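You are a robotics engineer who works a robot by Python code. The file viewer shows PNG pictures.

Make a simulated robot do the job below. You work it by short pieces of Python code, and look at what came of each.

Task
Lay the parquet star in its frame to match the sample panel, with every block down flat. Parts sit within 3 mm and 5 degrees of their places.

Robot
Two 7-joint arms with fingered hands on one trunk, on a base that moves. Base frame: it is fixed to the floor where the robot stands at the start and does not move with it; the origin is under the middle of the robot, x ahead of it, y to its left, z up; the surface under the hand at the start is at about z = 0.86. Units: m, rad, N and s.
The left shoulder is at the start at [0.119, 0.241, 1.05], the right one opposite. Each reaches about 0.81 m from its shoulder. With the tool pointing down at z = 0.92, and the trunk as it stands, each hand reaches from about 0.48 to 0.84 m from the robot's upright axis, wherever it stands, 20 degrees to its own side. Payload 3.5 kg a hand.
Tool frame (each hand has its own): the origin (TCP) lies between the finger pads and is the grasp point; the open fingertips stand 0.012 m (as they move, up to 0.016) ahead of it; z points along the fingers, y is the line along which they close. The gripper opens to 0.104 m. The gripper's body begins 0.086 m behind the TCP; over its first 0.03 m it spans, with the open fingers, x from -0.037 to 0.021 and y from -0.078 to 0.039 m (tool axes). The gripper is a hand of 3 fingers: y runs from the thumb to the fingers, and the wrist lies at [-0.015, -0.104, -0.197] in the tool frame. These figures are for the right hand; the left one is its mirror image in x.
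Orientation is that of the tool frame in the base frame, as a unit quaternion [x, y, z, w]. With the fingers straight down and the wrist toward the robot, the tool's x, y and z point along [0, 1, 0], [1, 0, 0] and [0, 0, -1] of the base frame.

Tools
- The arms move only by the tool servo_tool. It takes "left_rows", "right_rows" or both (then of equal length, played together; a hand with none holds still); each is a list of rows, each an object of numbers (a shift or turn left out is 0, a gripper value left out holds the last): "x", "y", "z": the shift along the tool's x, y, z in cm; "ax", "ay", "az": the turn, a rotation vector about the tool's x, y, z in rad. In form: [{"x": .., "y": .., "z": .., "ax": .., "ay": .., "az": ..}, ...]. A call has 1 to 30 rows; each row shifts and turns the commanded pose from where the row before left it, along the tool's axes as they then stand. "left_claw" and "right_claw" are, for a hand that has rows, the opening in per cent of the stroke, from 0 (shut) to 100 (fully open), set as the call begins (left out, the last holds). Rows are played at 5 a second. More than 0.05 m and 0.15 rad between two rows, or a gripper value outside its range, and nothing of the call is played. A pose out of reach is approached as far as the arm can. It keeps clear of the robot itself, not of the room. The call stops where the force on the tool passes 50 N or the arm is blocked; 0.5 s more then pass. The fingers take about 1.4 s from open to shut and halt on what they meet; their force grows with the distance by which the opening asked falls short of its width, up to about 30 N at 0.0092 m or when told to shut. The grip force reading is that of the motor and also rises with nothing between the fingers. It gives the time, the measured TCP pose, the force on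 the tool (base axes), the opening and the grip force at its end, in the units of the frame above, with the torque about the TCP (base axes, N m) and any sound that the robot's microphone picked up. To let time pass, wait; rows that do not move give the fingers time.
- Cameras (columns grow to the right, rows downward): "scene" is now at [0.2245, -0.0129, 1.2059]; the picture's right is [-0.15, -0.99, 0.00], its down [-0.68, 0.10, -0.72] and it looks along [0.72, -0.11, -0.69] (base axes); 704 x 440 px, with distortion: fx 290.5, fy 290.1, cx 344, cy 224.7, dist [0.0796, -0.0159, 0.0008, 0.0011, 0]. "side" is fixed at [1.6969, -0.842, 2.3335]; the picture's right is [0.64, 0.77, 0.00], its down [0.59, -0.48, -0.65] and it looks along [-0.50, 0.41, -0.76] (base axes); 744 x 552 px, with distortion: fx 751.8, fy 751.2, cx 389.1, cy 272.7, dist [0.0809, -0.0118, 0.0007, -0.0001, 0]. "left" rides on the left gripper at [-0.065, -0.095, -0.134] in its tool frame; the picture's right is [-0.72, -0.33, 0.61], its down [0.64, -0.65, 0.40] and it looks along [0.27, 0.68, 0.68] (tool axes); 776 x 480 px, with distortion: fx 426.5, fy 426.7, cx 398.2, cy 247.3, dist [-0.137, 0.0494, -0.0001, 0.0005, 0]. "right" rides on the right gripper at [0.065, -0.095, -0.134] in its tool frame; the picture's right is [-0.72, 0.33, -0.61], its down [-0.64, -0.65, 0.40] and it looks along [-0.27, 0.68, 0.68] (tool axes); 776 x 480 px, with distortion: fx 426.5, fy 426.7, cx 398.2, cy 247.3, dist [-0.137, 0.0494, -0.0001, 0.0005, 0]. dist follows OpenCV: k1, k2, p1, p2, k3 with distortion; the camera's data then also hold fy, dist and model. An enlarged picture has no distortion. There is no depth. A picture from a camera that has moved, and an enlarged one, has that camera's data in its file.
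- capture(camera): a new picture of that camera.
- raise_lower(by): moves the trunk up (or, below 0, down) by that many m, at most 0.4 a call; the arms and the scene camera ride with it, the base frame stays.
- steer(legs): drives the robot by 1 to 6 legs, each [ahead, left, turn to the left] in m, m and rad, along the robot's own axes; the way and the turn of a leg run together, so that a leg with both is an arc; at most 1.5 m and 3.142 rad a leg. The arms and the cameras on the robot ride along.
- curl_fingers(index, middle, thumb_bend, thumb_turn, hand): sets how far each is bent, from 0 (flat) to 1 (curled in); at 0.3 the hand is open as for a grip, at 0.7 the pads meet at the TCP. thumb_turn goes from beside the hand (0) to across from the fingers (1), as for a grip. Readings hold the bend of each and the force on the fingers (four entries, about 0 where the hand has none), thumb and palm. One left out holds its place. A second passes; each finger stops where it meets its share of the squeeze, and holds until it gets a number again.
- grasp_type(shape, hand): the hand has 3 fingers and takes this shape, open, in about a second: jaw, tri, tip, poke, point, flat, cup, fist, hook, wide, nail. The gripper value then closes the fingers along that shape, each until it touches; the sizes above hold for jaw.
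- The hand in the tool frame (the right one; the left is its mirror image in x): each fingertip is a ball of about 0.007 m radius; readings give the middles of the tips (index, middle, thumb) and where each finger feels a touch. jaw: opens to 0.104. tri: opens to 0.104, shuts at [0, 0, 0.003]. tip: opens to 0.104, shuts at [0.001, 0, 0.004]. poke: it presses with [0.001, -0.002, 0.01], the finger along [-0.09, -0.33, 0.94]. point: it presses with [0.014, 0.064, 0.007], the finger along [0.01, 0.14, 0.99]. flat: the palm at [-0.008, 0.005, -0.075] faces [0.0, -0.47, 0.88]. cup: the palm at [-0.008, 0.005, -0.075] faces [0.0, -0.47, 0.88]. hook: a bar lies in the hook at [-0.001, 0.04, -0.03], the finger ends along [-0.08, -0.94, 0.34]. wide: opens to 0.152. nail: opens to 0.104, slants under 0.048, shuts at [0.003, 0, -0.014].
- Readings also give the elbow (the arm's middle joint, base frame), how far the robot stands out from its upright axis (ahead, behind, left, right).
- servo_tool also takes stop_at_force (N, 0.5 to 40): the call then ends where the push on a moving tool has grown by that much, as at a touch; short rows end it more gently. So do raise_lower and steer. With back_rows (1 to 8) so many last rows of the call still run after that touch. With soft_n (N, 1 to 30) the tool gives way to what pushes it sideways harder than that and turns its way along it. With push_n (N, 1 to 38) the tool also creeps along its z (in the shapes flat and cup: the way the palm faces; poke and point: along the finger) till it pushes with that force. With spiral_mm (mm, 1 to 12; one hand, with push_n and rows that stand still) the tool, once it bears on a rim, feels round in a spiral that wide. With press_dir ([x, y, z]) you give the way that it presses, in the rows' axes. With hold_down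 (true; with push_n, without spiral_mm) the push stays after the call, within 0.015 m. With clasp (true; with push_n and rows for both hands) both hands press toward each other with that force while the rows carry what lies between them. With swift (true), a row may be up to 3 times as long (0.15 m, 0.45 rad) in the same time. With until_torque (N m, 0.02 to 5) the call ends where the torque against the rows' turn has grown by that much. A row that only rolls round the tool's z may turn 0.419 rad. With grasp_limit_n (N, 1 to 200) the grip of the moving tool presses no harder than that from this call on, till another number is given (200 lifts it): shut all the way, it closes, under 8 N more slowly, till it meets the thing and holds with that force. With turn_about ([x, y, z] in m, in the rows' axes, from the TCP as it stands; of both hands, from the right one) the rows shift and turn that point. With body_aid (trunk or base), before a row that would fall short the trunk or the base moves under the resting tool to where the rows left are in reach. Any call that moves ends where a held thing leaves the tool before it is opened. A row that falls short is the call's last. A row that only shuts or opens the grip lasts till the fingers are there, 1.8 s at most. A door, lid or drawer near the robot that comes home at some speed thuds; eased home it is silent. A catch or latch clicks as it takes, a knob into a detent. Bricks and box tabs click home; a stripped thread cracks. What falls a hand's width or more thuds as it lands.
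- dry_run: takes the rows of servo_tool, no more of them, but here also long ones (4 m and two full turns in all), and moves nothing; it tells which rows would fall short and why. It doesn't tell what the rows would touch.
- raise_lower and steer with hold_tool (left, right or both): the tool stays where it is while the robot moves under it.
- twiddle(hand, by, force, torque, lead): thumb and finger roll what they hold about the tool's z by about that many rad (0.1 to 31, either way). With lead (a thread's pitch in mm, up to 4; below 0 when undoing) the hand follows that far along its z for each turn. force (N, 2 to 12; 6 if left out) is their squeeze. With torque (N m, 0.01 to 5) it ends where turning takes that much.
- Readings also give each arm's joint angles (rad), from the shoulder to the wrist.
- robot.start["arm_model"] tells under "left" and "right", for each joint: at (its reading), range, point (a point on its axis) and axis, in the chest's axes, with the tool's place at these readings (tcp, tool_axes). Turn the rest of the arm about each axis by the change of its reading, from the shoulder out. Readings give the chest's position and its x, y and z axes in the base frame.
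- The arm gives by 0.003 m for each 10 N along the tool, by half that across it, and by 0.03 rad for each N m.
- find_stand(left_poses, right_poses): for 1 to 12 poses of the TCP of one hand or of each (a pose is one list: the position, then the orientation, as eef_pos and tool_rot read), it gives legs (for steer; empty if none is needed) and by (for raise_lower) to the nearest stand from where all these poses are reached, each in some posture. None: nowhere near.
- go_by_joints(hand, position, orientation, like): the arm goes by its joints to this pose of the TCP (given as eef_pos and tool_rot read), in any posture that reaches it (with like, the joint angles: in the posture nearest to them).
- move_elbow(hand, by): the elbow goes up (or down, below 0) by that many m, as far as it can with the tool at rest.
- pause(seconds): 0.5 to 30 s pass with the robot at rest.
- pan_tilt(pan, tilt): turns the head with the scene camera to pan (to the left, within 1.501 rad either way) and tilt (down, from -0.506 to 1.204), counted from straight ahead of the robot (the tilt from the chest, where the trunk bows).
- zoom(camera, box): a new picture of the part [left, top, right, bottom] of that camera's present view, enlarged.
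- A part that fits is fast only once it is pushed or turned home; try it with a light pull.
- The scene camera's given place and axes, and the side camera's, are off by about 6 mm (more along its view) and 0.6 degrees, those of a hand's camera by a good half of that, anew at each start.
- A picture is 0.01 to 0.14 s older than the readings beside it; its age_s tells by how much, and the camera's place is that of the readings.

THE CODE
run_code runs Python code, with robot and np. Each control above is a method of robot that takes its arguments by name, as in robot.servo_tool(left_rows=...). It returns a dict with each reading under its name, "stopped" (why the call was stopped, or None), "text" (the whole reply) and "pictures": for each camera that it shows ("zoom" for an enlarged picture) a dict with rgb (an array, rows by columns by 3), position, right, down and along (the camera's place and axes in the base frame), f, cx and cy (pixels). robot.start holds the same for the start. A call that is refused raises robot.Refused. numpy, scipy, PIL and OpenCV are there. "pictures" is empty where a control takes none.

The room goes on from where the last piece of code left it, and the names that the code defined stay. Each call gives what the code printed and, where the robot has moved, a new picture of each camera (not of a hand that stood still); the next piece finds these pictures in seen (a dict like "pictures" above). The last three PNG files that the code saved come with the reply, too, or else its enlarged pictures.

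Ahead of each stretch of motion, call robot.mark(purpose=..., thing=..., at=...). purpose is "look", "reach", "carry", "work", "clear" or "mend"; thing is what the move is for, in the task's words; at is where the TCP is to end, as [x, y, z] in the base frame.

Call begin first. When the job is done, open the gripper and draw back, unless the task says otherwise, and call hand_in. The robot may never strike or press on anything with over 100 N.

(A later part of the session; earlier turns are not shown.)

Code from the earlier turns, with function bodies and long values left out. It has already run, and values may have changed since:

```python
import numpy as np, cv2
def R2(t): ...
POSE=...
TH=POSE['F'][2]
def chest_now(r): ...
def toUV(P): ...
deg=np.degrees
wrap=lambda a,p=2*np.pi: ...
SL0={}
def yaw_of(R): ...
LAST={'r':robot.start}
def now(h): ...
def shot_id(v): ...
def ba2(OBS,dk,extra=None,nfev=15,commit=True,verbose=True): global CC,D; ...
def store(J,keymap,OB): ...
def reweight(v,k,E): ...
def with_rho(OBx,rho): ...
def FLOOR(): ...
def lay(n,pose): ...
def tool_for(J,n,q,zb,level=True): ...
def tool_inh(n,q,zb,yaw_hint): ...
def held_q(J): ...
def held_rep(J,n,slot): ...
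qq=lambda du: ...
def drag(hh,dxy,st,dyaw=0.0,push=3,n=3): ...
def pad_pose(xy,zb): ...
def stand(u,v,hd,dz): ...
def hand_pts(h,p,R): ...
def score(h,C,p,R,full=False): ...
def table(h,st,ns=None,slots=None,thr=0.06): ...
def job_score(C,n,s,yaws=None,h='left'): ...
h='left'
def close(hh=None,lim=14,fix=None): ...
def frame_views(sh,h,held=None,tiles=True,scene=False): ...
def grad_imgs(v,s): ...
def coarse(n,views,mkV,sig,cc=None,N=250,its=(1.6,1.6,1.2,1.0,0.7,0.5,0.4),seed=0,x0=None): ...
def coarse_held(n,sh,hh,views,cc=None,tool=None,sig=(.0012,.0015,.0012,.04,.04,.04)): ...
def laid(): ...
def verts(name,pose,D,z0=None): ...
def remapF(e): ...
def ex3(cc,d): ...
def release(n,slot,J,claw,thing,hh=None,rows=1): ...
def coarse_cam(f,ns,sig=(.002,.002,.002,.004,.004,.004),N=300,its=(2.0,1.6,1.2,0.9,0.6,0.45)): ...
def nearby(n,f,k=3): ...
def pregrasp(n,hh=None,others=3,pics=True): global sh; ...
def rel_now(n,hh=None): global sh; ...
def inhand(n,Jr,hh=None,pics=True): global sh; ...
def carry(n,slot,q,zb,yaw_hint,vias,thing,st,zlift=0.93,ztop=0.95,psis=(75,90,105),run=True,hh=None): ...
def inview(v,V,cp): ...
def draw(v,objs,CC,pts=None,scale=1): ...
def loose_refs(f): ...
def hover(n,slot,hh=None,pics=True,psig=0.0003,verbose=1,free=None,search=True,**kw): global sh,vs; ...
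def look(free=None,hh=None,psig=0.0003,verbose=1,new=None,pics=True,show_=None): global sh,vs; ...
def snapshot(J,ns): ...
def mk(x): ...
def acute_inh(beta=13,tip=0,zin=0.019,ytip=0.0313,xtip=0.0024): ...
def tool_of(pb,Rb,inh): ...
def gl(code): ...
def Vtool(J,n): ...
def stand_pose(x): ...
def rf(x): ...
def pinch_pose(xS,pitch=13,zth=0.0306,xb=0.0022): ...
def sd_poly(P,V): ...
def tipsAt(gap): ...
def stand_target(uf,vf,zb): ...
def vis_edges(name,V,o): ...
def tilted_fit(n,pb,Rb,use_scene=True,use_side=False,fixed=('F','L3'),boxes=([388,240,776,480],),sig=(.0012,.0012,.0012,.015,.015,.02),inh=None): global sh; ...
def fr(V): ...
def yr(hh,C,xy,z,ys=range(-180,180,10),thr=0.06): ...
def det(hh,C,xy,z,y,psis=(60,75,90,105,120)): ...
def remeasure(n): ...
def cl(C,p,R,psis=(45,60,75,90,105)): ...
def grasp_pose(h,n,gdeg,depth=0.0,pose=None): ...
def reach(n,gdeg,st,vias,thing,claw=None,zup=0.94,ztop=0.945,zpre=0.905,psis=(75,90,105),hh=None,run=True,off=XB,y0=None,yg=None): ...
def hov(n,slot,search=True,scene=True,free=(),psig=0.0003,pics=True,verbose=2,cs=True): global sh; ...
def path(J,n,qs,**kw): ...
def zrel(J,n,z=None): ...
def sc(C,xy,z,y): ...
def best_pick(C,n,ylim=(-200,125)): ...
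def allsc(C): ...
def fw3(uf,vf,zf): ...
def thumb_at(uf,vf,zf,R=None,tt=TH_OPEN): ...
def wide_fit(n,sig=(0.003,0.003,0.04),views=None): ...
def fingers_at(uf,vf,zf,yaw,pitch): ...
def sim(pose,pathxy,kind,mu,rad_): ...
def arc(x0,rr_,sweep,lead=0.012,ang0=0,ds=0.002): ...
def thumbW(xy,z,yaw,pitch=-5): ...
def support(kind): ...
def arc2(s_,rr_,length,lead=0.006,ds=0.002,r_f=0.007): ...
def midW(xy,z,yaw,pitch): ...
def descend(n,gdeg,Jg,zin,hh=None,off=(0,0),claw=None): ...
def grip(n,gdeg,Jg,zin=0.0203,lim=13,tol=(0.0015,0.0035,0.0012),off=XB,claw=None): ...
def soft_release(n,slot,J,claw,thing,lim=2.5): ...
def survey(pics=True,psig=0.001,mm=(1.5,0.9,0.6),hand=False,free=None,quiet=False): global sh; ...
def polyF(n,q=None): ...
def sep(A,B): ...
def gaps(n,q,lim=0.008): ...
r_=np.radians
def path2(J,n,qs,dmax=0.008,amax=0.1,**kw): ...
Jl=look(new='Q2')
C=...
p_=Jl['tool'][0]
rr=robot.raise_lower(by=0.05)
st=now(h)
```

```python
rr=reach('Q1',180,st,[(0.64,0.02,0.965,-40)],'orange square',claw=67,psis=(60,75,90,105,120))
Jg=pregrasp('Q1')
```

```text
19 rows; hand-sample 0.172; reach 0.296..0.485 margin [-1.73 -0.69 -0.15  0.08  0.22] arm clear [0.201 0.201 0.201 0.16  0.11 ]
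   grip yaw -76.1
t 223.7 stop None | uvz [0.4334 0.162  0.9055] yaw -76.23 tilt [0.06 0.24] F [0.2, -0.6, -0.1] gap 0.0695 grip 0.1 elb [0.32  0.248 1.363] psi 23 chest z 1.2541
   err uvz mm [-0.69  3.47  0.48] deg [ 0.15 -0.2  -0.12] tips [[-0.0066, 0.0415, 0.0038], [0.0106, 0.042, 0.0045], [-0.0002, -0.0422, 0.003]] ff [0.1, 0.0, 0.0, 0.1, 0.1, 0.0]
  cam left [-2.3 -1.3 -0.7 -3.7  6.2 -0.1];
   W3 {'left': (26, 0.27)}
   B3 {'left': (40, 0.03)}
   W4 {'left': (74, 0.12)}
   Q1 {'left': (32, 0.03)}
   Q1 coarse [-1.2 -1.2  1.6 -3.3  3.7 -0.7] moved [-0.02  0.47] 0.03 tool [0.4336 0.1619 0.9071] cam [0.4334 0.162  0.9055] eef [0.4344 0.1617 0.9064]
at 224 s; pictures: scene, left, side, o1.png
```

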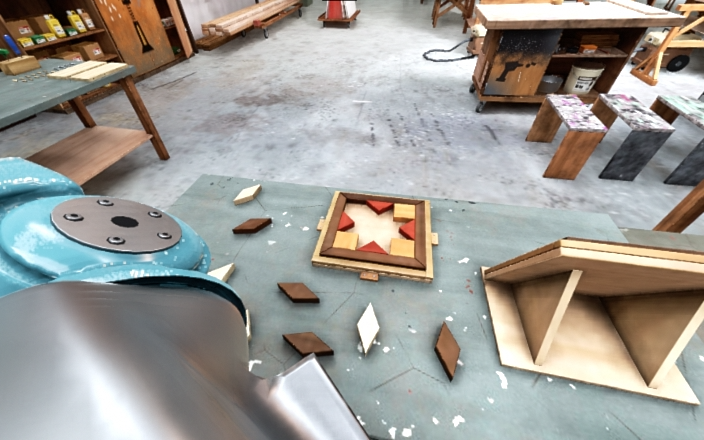

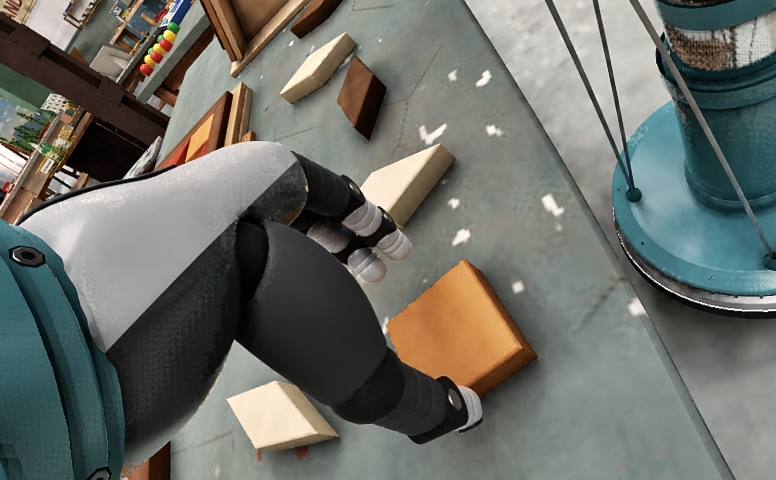

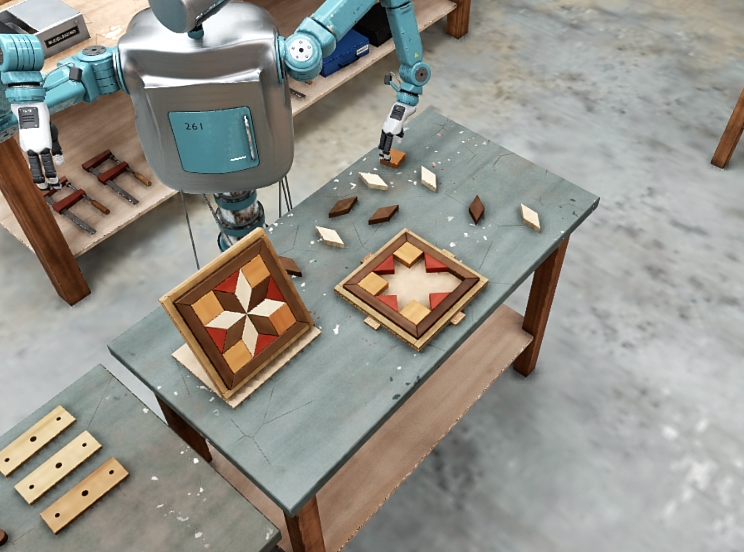

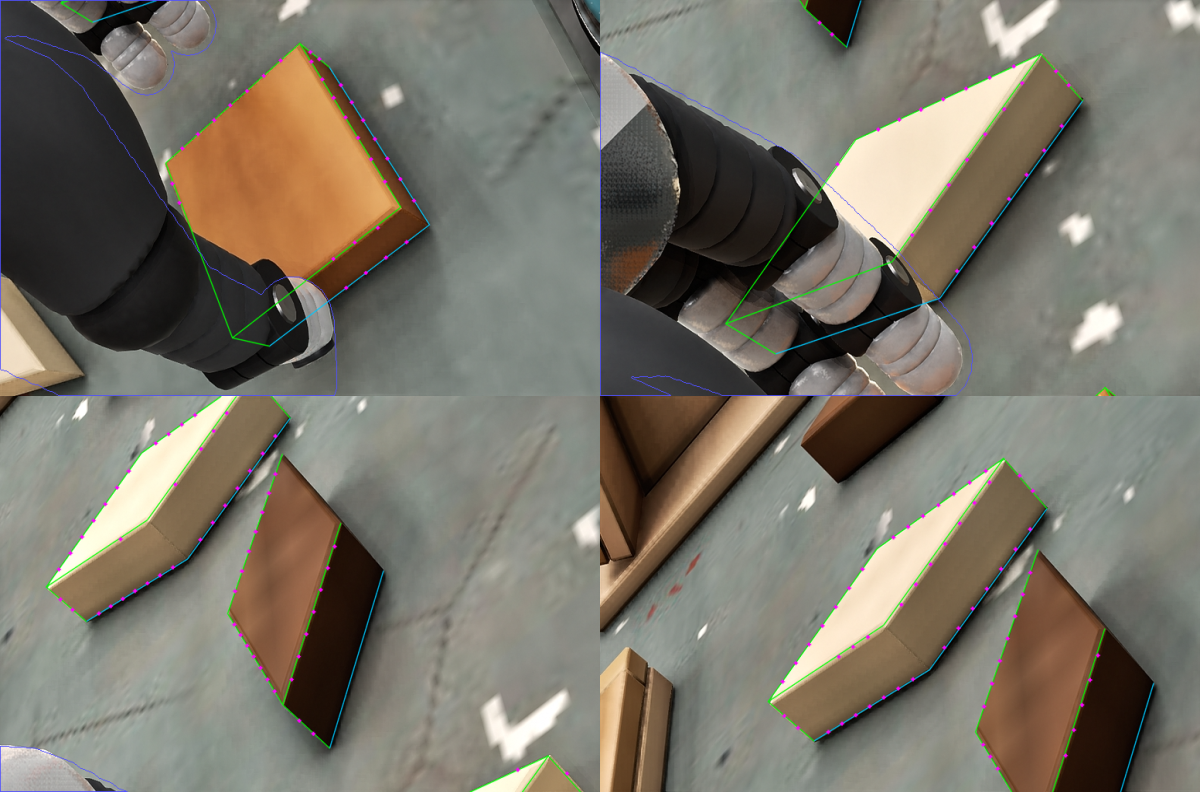

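```python
gp,Jr,Jg=grip('Q1',180,Jg,zin=0.0205,lim=13)
Js=survey()
```

```text
t 224.9 stop None | uvz [0.4356 0.159  0.8804] yaw -76.20 tilt [-0.38  0.14] F [-0.3, 0.2, -0.1] gap 0.0695 grip 0.1 elb [0.328 0.253 1.338] psi 23 chest z 1.2541
   err uvz mm [ 1.57 -0.07 -0.44] deg [-0.29 -0.27 -0.11] tips [[-0.0066, 0.0415, 0.0038], [0.0106, 0.042, 0.0045], [-0.0002, -0.0422, 0.003]] ff [0.1, 0.1, 0.0, 0.0, 0.1, 0.1]
   at grip: off in tool xyz mm [1.62 0.9  0.31] yaw -0.38
   corrected [-0.54 -0.13  0.56]
  closed t 226.9 gap 0.0504 grip 12.9 ff [7.8, 4.1, 0.0, 0.1, 11.9, 0.0] F [0.3, 0.0, 0.3] 
   tips [[-0.0063, 0.0325, 0.0039], [0.0105, 0.0326, 0.0048], [0.0, -0.0336, 0.0031]] touch [[-0.0054, 0.0268, 0.004], [0.0109, 0.0269, 0.0043], [0.0001, -0.0268, 0.0025]]
   coarse [-0.3  2.6  0.2] [ 0.1 -0.7 -0.7] score 15.0
   in hand [ 2.2  1.  20.2] before 19.9 block z -0.3 tilt [ 0.02 -0.47]
  cam scene [-0.4 -1.1 -0.6 -1.6 -0.8  0.3];  cam side [-0.1  0.1 -1.2  0.1  0.   0.1];
   F {'scene': (107, 0.12), 'side': (222, 0.1)}
L4 Lnear du,dv [-0.37 -1.77] dyaw 0.07
T3 Tnear du,dv [-0.43  1.17] dyaw 0.63
L2 Lleft du,dv [-0.75  0.32] dyaw 0.04
L3 Lright du,dv [-0.02  0.17] dyaw 0.38
T4 Tfar du,dv [0.4 0. ] dyaw 0.13
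Q4 Q225 du,dv [-0.47 -0.01] dyaw 0.25
Q3 Q135 du,dv [-0.62  0.17] dyaw -0.02
L1 Lfar du,dv [-0.25  2.41] dyaw -0.20
T2 Tleft du,dv [0.68 0.34] dyaw 0.26
T1 Tright du,dv [-0.05 -0.4 ] dyaw 0.16
Q2 Q315 du,dv [0.03 0.  ] dyaw 0.22
at 227 s; pictures: scene, left, side, o1.png, o2.png
```

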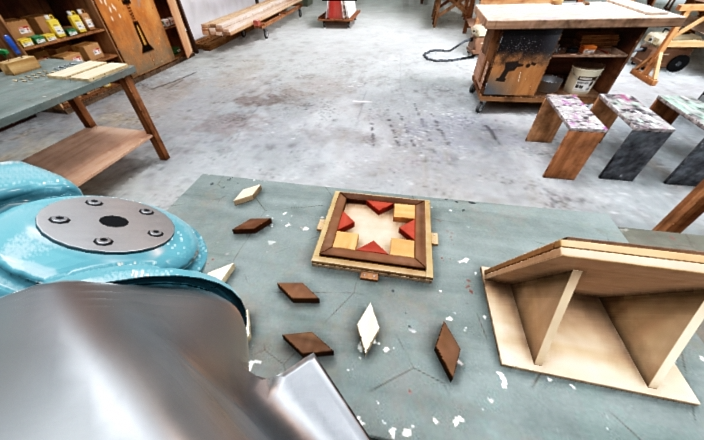

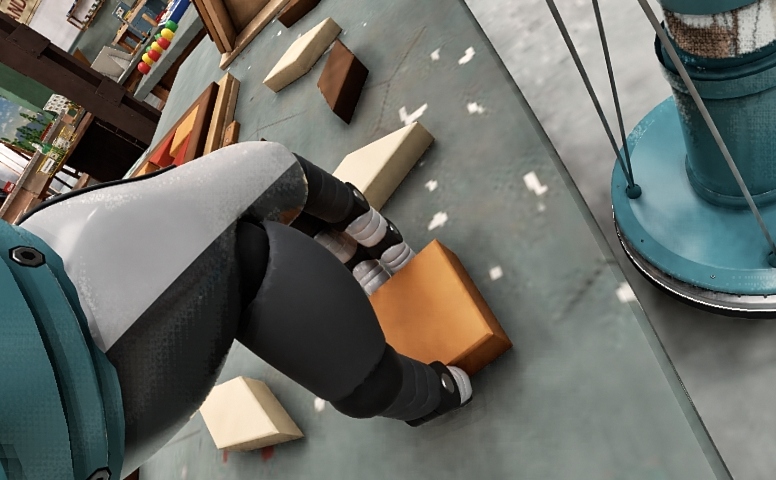

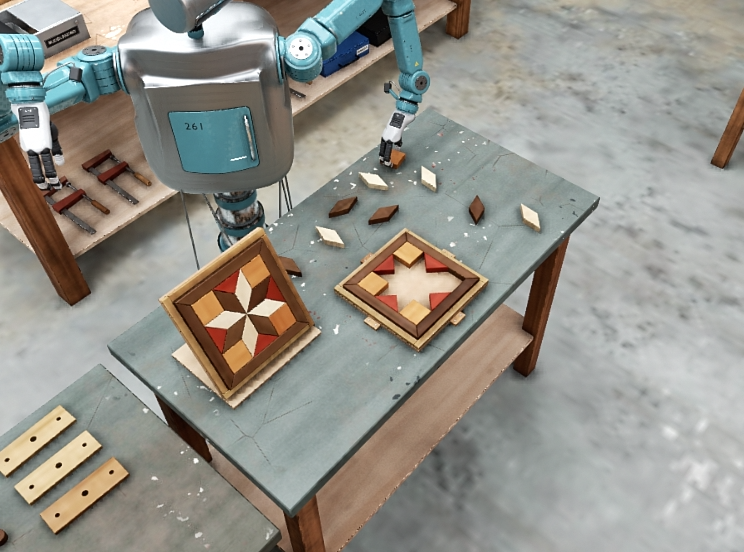

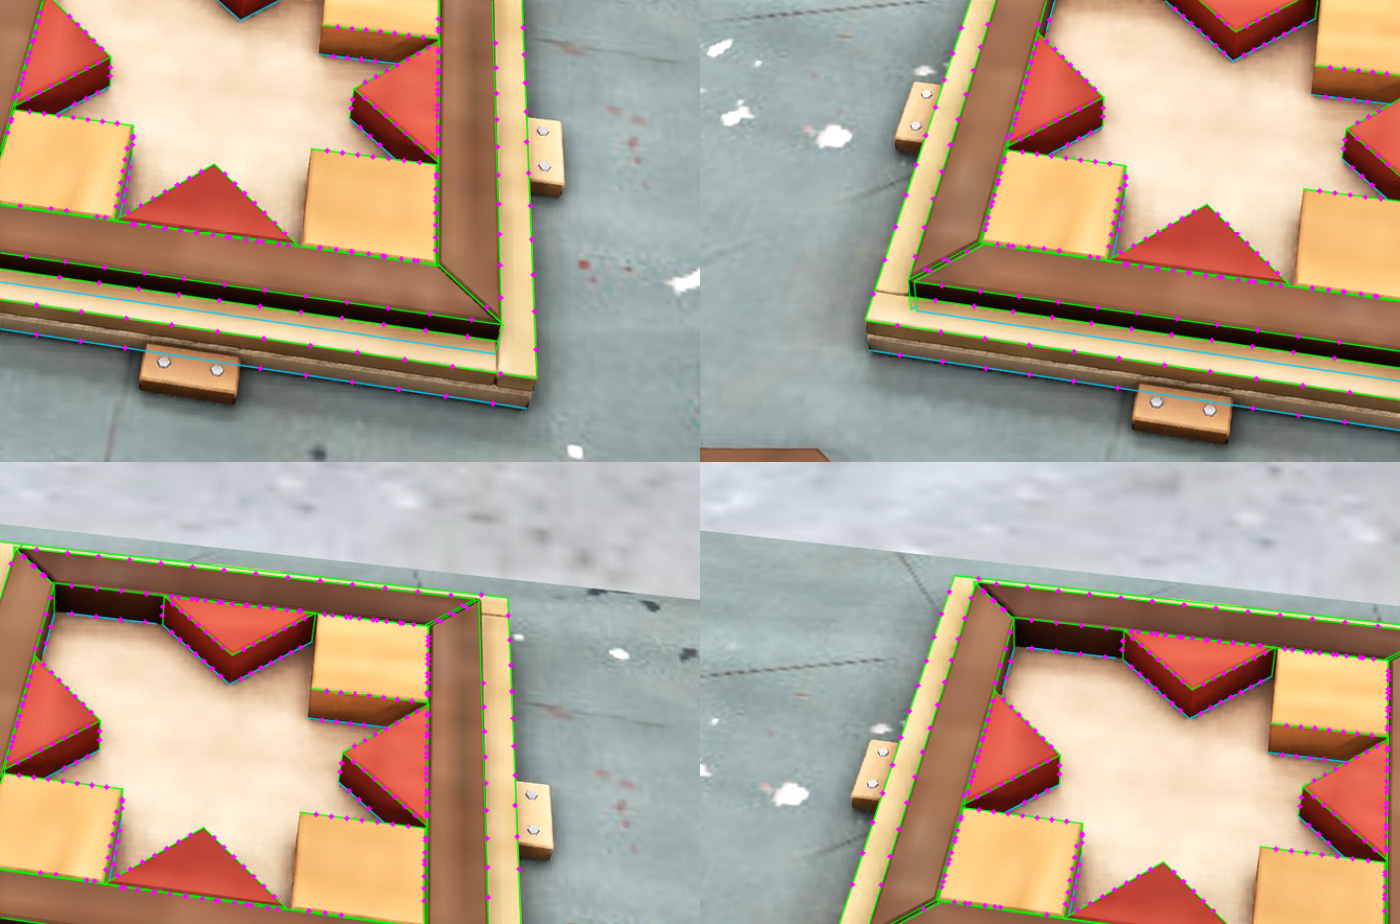

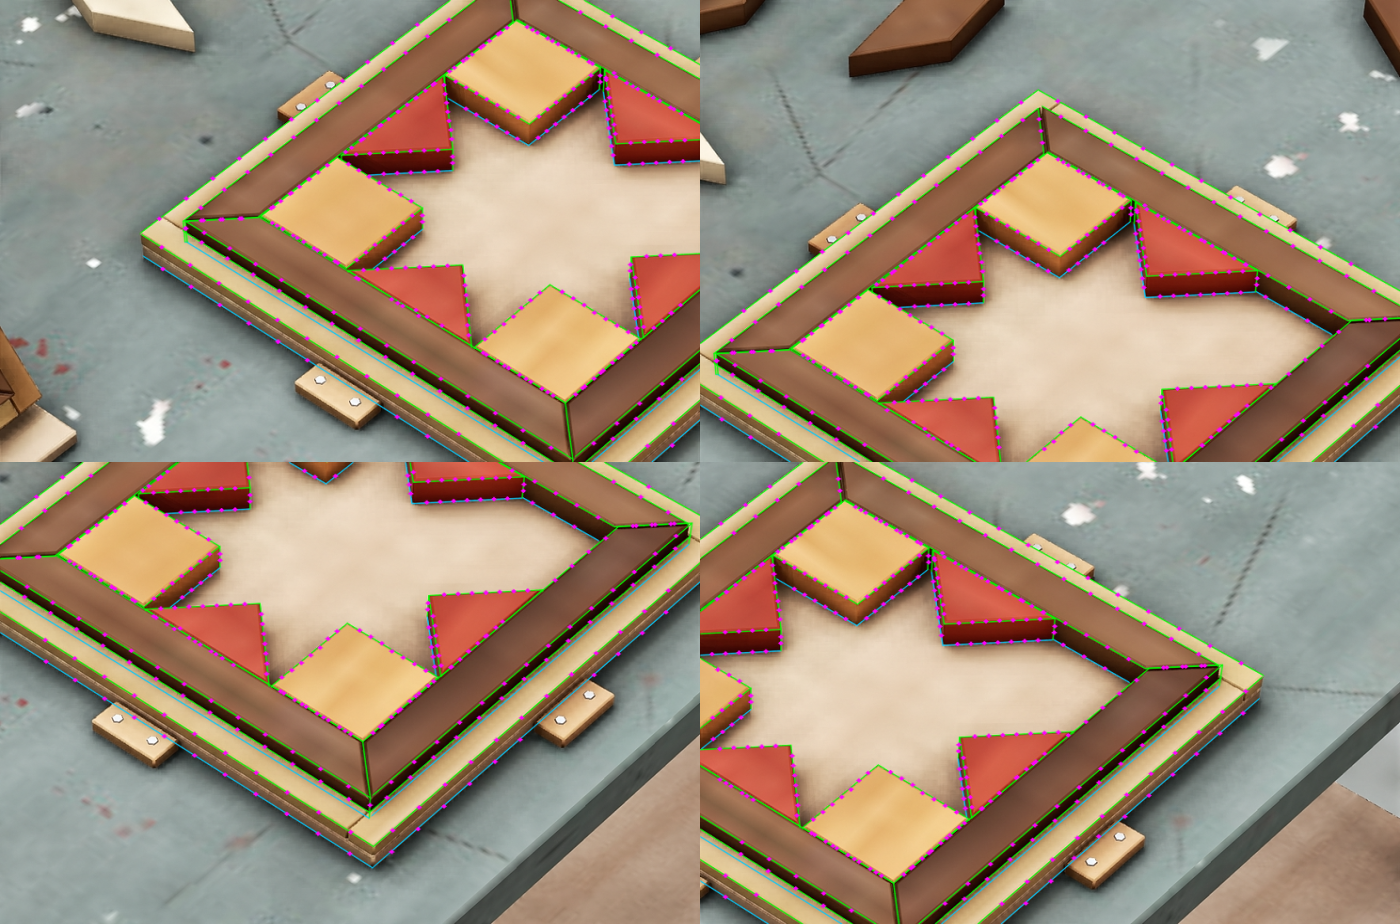

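```python
for a in (-25,-20,-15,15,20):
    best=max(((min(gaps('Q1',(u,v,r_(a)),0.05).values()),u,v) for u in np.arange(0.044,0.060,0.0005) for v in np.arange(0.044,0.060,0.0005)))
    print(a,np.round(best,4),gaps('Q1',(best[1],best[2],r_(a))))
for t in (0.055,0.06,0.064,0.0686):
    best=max(((min(gaps('Q1',(t+d,t-d,0),0.05).values()),d) for d in np.arange(-0.002,0.002,0.0001)))
    print(t,best,gaps('Q1',(t+best[1],t-best[1],0)))
```

```text
-25 [4.6    0.046  0.0455] {'T4': 4.6, 'T2': 4.8}
-20 [3.2   0.057 0.057] {'L2': 3.9, 'T4': 3.6, 'L1': 3.5, 'T2': 3.2}
-15 [2.2    0.0595 0.0595] {'L2': 2.9, 'T4': 2.5, 'L1': 2.6, 'T2': 2.2}
15 [2.2    0.0495 0.049 ] {'T4': 2.2, 'T2': 2.4}
20 [3.2    0.0555 0.055 ] {'L2': 5.9, 'T4': 3.2, 'L1': 4.9, 'T2': 3.4}
0.055 (0.9, np.float64(0.00020000000000000096)) {'T4': 0.9, 'T2': 1.1}
0.06 (1.0, np.float64(0.00010000000000000113)) {'T4': 1.0, 'T2': 1.0}
0.064 (1.0, np.float64(0.00010000000000000113)) {'L2': 4.7, 'T4': 1.0, 'L1': 4.1, 'T2': 1.0}
0.0686 (-0.2, np.float64(-0.00019999999999999922)) {'L2': -0.2, 'T4': 2.4, 'L1': -0.2, 'T2': 1.4}
at 227 s; pictures: none, as the robot has not moved
```

```python
rr=carry('Q1','Q45',[0.052,0.052,r_(-20)],0.027,-20,[(0.62,0.04,0.96,-52)],'orange square',Jg['tool'],psis=(60,75,90,105,120))
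if rr: 
    J=hov('Q1','Q45',verbose=1); print(held_q(J),gaps('Q1',held_q(J)))
```

```text
18 rows; hand-sample 0.270; reach 0.316..0.455 margin [-1.67 -1.25 -0.13  0.09  0.24] arm clear [0.305 0.256 0.204 0.152 0.103]
t 230.9 stop None | uvz [ 0.8384 -0.124   0.9175] yaw -20.23 tilt [-0.34 -0.27] F [-0.5, -1.0, -0.7] gap 0.0498 grip 13.1 elb [0.593 0.052 1.313] psi 38 chest z 1.2532
   err uvz mm [-0.01  0.25 -2.03] deg [-0.3   0.25  0.1 ] tips [[-0.0062, 0.0312, 0.0037], [0.0105, 0.0326, 0.0048], [0.0, -0.0336, 0.0031]] ff [8.3, 4.6, 0.0, 0.0, 12.9, 0.0]
   coarse [ 0.8 -0.5 -0.1] [0.3 0.8 0. ] score 11.3
  cam left [-1.3 -0.4 -1.1 -1.2  1.4 -0.7];  cam scene [-0.2 -2.  -1.  -2.7 -1.   0.6];  cam side [-0.1  0.2 -0.7  0.1  0.   0.3];
   F {'side': (143, 0.1), 'left': (14, 0.15), 'scene': (17, 0.14)}
   Q1 {'side': (34, 0.07), 'left': (40, 0.1), 'scene': (22, 0.19)}
   in-hand change [-0.57 -0.33 -1.11] [-0.54 -1.41  0.24]
   held vs slot: du,dv mm [-16.63 -14.3 ] dyaw -20.15 bottom over floor mm [28.1 28.1 27.1 27.1] tilt [0.43 0.95] inh [ 2.6  0.1 19. ]
   tool uvz [ 0.8382 -0.1236  0.9189] yaw -20.19
   xc [-1.1 -1.  -1.2 -3.5  1.5  1.6] reading [ 0.8384 -0.124   0.9175]
[0.051  0.0533 2.7899] {'L2': 7.5, 'T4': 5.3, 'T2': 1.6}
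at 231 s; pictures: scene, left, side, o1.png
```

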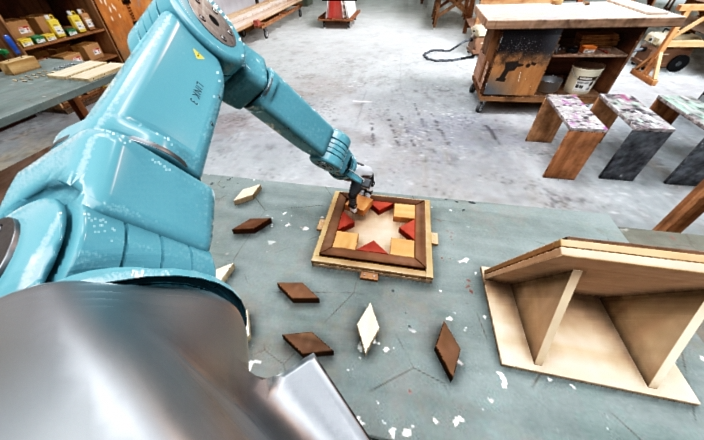

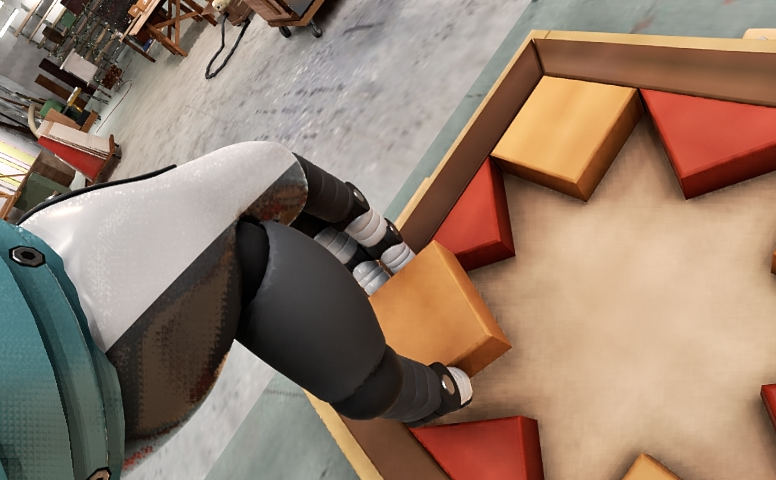

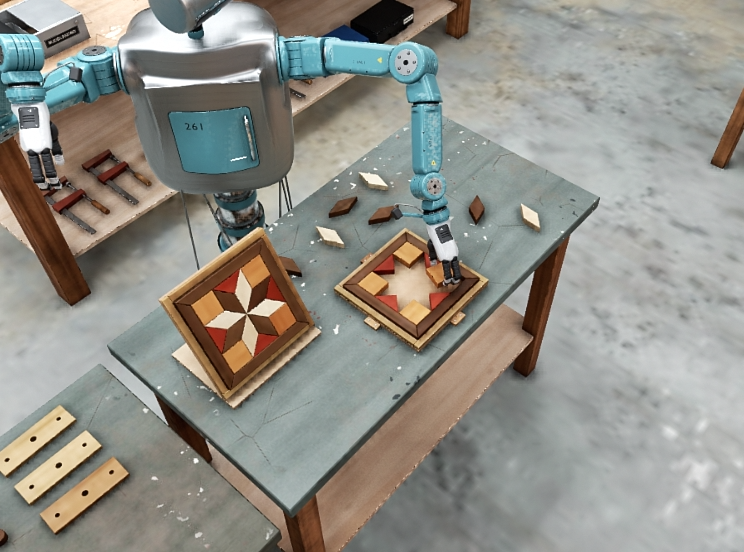

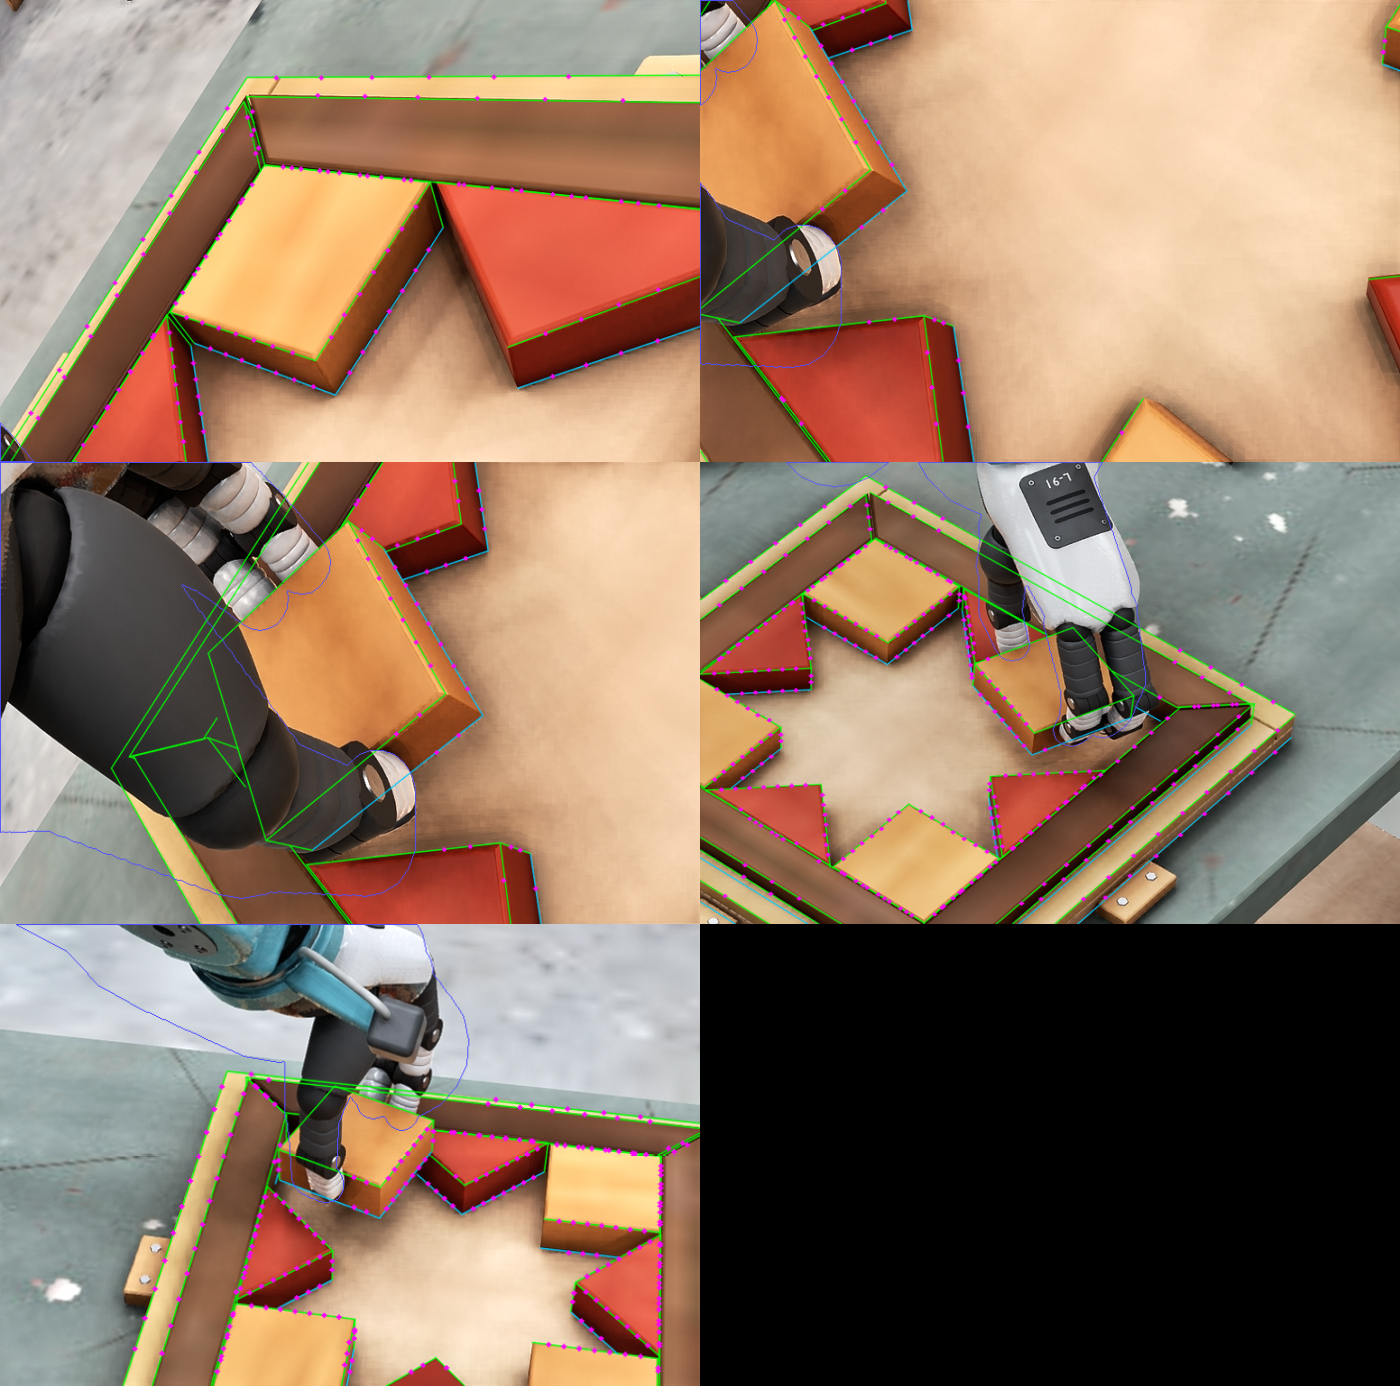

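```python
zb=zrel(J,'Q1'); print(zb)
tp=tool_for(J,'Q1',[0.0686,0.0686,r_(180)],zb)
robot.mark(purpose='carry',thing='orange square',at=[float(x) for x in tp[0]])
rr=path2(J,'Q1',[(0.0526,0.0522,r_(160),0.0245),(0.0535,0.0532,r_(160),zb),(0.0585,0.0582,r_(170),zb),(0.0635,0.0633,r_(178),zb)],stop_at_force=3.5)
J=hov('Q1','Q45',search=False,verbose=1); print(held_q(J),gaps('Q1',held_q(J)))
```

```text
0.014419947088055496
t 232.8 stop None | uvz [ 0.8512 -0.1155  0.906 ] yaw -2.12 tilt [-0.49  0.53] F [0.6, 0.7, -0.5] gap 0.0498 grip 13.7 elb [0.601 0.038 1.299] psi 40 chest z 1.2532
   err uvz mm [-0.25 -1.37  0.34] deg [-0.15 -0.19 -0.08] tips [[-0.0062, 0.0312, 0.0037], [0.0108, 0.0307, 0.0043], [0.0, -0.0336, 0.0031]] ff [8.3, 4.6, 0.0, 0.0, 12.9, 0.0]
  cam left [-0.8 -1.1 -0.7 -4.2  1.3  1. ];  cam scene [-0.1 -1.5 -0.6 -2.1 -1.   0.1];  cam side [-0.   0.1 -0.8  0.   0.  -0.1];
   F {'side': (133, 0.12), 'left': (8, 0.1), 'scene': (14, 0.22)}
   Q1 {'side': (36, 0.1), 'left': (37, 0.05), 'scene': (28, 0.1)}
   in-hand change [0.08 0.46 0.31] [-1.02  0.69  0.15]
   held vs slot: du,dv mm [-4.11 -5.66] dyaw -2.16 bottom over floor mm [14.8 15.7 16.2 15.3] tilt [-0.97 -0.55] inh [ 2.7  0.6 19.3]
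   tool uvz [ 0.851  -0.1155  0.9071] yaw -2.04
   xc [-0.6 -0.3 -0.9 -2.  -0.3 -0.4] reading [ 0.8512 -0.1155  0.906 ]
[ 0.0635  0.0619 -3.1793] {'L2': 5.7, 'T4': 0.1, 'L1': 3.8, 'T2': 2.0}
at 233 s; pictures: scene, left, side, o1.png
```

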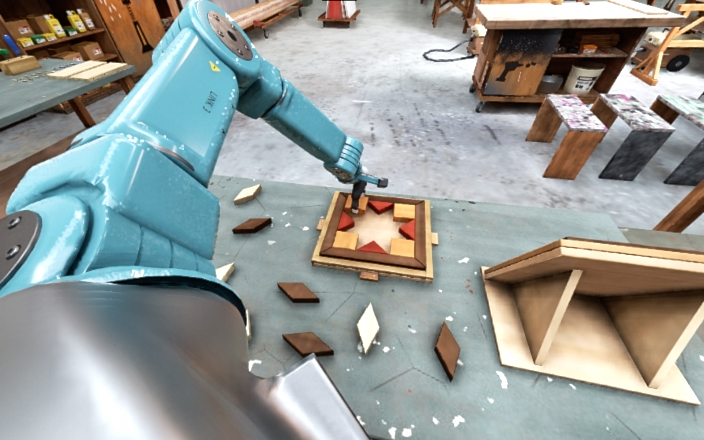

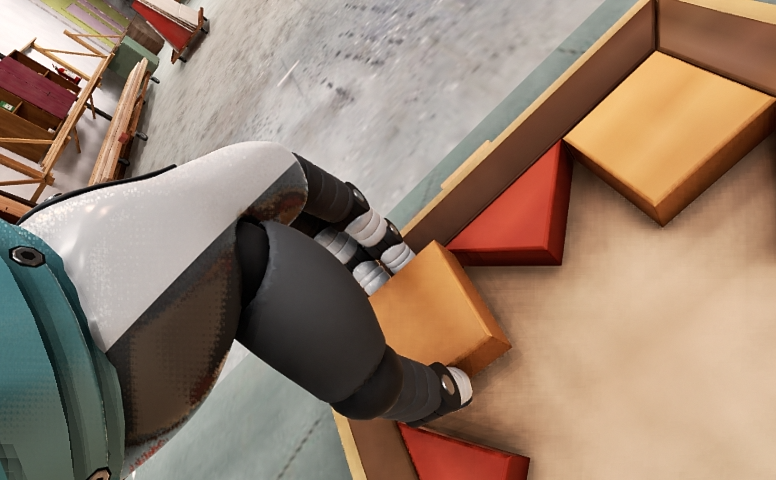

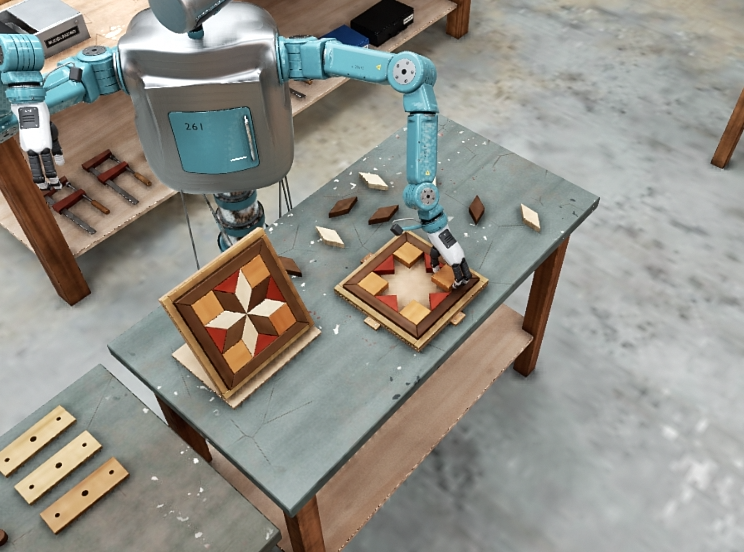

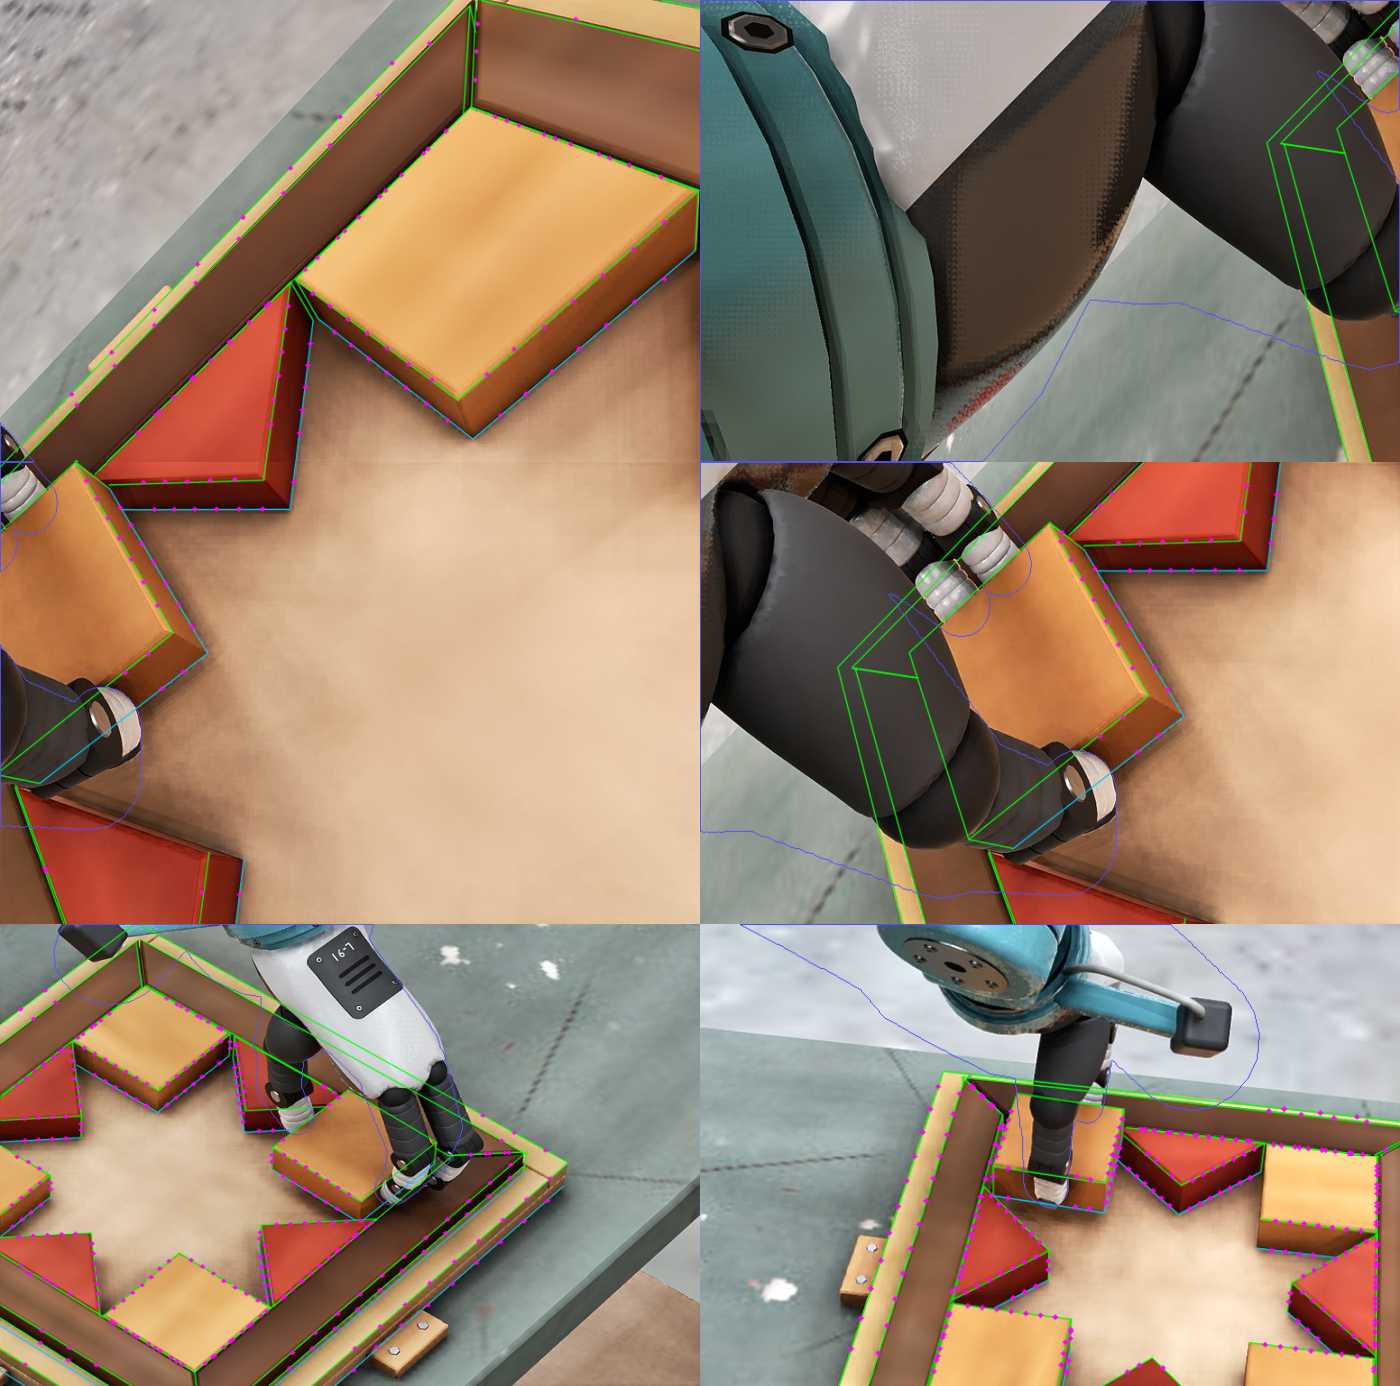

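```python
zb=zrel(J,'Q1')
rr=path2(J,'Q1',[(0.0655,0.0656,r_(-180.6),zb),(0.0686,0.0688,r_(-180),zb)],stop_at_force=3.5)
J=hov('Q1','Q45',search=False,verbose=1,pics=False); q=held_q(J); print(q,gaps('Q1',q))
if max(abs(q[0]-0.0680),abs(q[1]-0.0680))<0.0011 and abs(wrap(q[2]-np.pi))<r_(1.2):
    rr=release('Q1','Q45',J,64,'orange square')
    wide_fit('Q1',(0.002,0.002,0.03)); Jl=look(new='Q1')
```

```text
t 233.6 stop None | uvz [ 0.8563 -0.1095  0.9064] yaw -0.06 tilt [0.28 0.41] F [0.0, -1.2, -0.7] gap 0.049 grip 12.9 elb [0.6   0.034 1.3  ] psi 38 chest z 1.2532
   err uvz mm [-0.19 -0.98  0.7 ] deg [ 0.45 -0.34 -0.17] tips [[-0.0062, 0.0312, 0.0037], [0.0117, 0.0322, 0.0041], [0.0, -0.0336, 0.0031]] ff [7.7, 4.5, 0.1, 0.1, 12.7, 0.0]
  cam left [-0.9 -0.1  0.2 -4.5  1.5 -1. ];  cam scene [ 0.  -2.  -0.7 -2.7 -1.2  0.2];  cam side [-0.   0.1 -0.7  0.   0.  -0.1];
   F {'side': (129, 0.1), 'left': (8, 0.06), 'scene': (19, 0.17)}
   Q1 {'side': (38, 0.12), 'left': (37, 0.04), 'scene': (26, 0.16)}
   in-hand change [-0.21  0.15 -0.02] [-0.26 -0.28  0.34]
   held vs slot: du,dv mm [0.79 1.08] dyaw -0.35 bottom over floor mm [14.6 15.  15.1 14.7] tilt [-0.45 -0.09] inh [ 2.5  0.7 19.3]
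   tool uvz [ 0.8561 -0.1085  0.9065] yaw 0.11
   xc [-0.3  1.3  1.1 -0.3 -2.9 -0.9] reading [ 0.8563 -0.1095  0.9064]
[ 0.0684  0.0687 -3.1476] {'L2': -0.2, 'T4': 2.1, 'L1': -0.2, 'T2': 1.6}
  released t 234.8 None gap 0.0658 F [-0.1, -0.2, -0.6] ff [0.0, 0.1, 0.0, 0.0, 0.1, 0.1]
   wide fit [-0.9 -1.2] 0.0 score 81.6
  cam left [-0.3  0.2 -0.9 -2.5  0.2  0.3];  cam side [-0.   0.1 -0.3  0.   0.  -0. ];
   F {'side': (95, 0.11), 'left': (9, 0.17)}
L4 Lnear du,dv [-0.32 -1.8 ] dyaw 0.09
T3 Tnear du,dv [-0.15  1.24] dyaw 0.54
L2 Lleft du,dv [-0.75  0.32] dyaw 0.04
L3 Lright du,dv [0.27 0.4 ] dyaw 0.49
T4 Tfar du,dv [ 0.44 -0.44] dyaw 0.08
Q4 Q225 du,dv [-0.41 -0.05] dyaw 0.25
Q3 Q135 du,dv [-0.66  0.07] dyaw 0.03
L1 Lfar du,dv [-0.27  2.27] dyaw 0.11
T2 Tleft du,dv [0.64 0.16] dyaw 0.21
T1 Tright du,dv [ 0.03 -0.26] dyaw 0.21
Q2 Q315 du,dv [-0.02 -0.03] dyaw 0.17
Q1 Q45 du,dv [-0.48  0.44] dyaw 0.09
at 235 s; pictures: scene, left, side, o1.png
```

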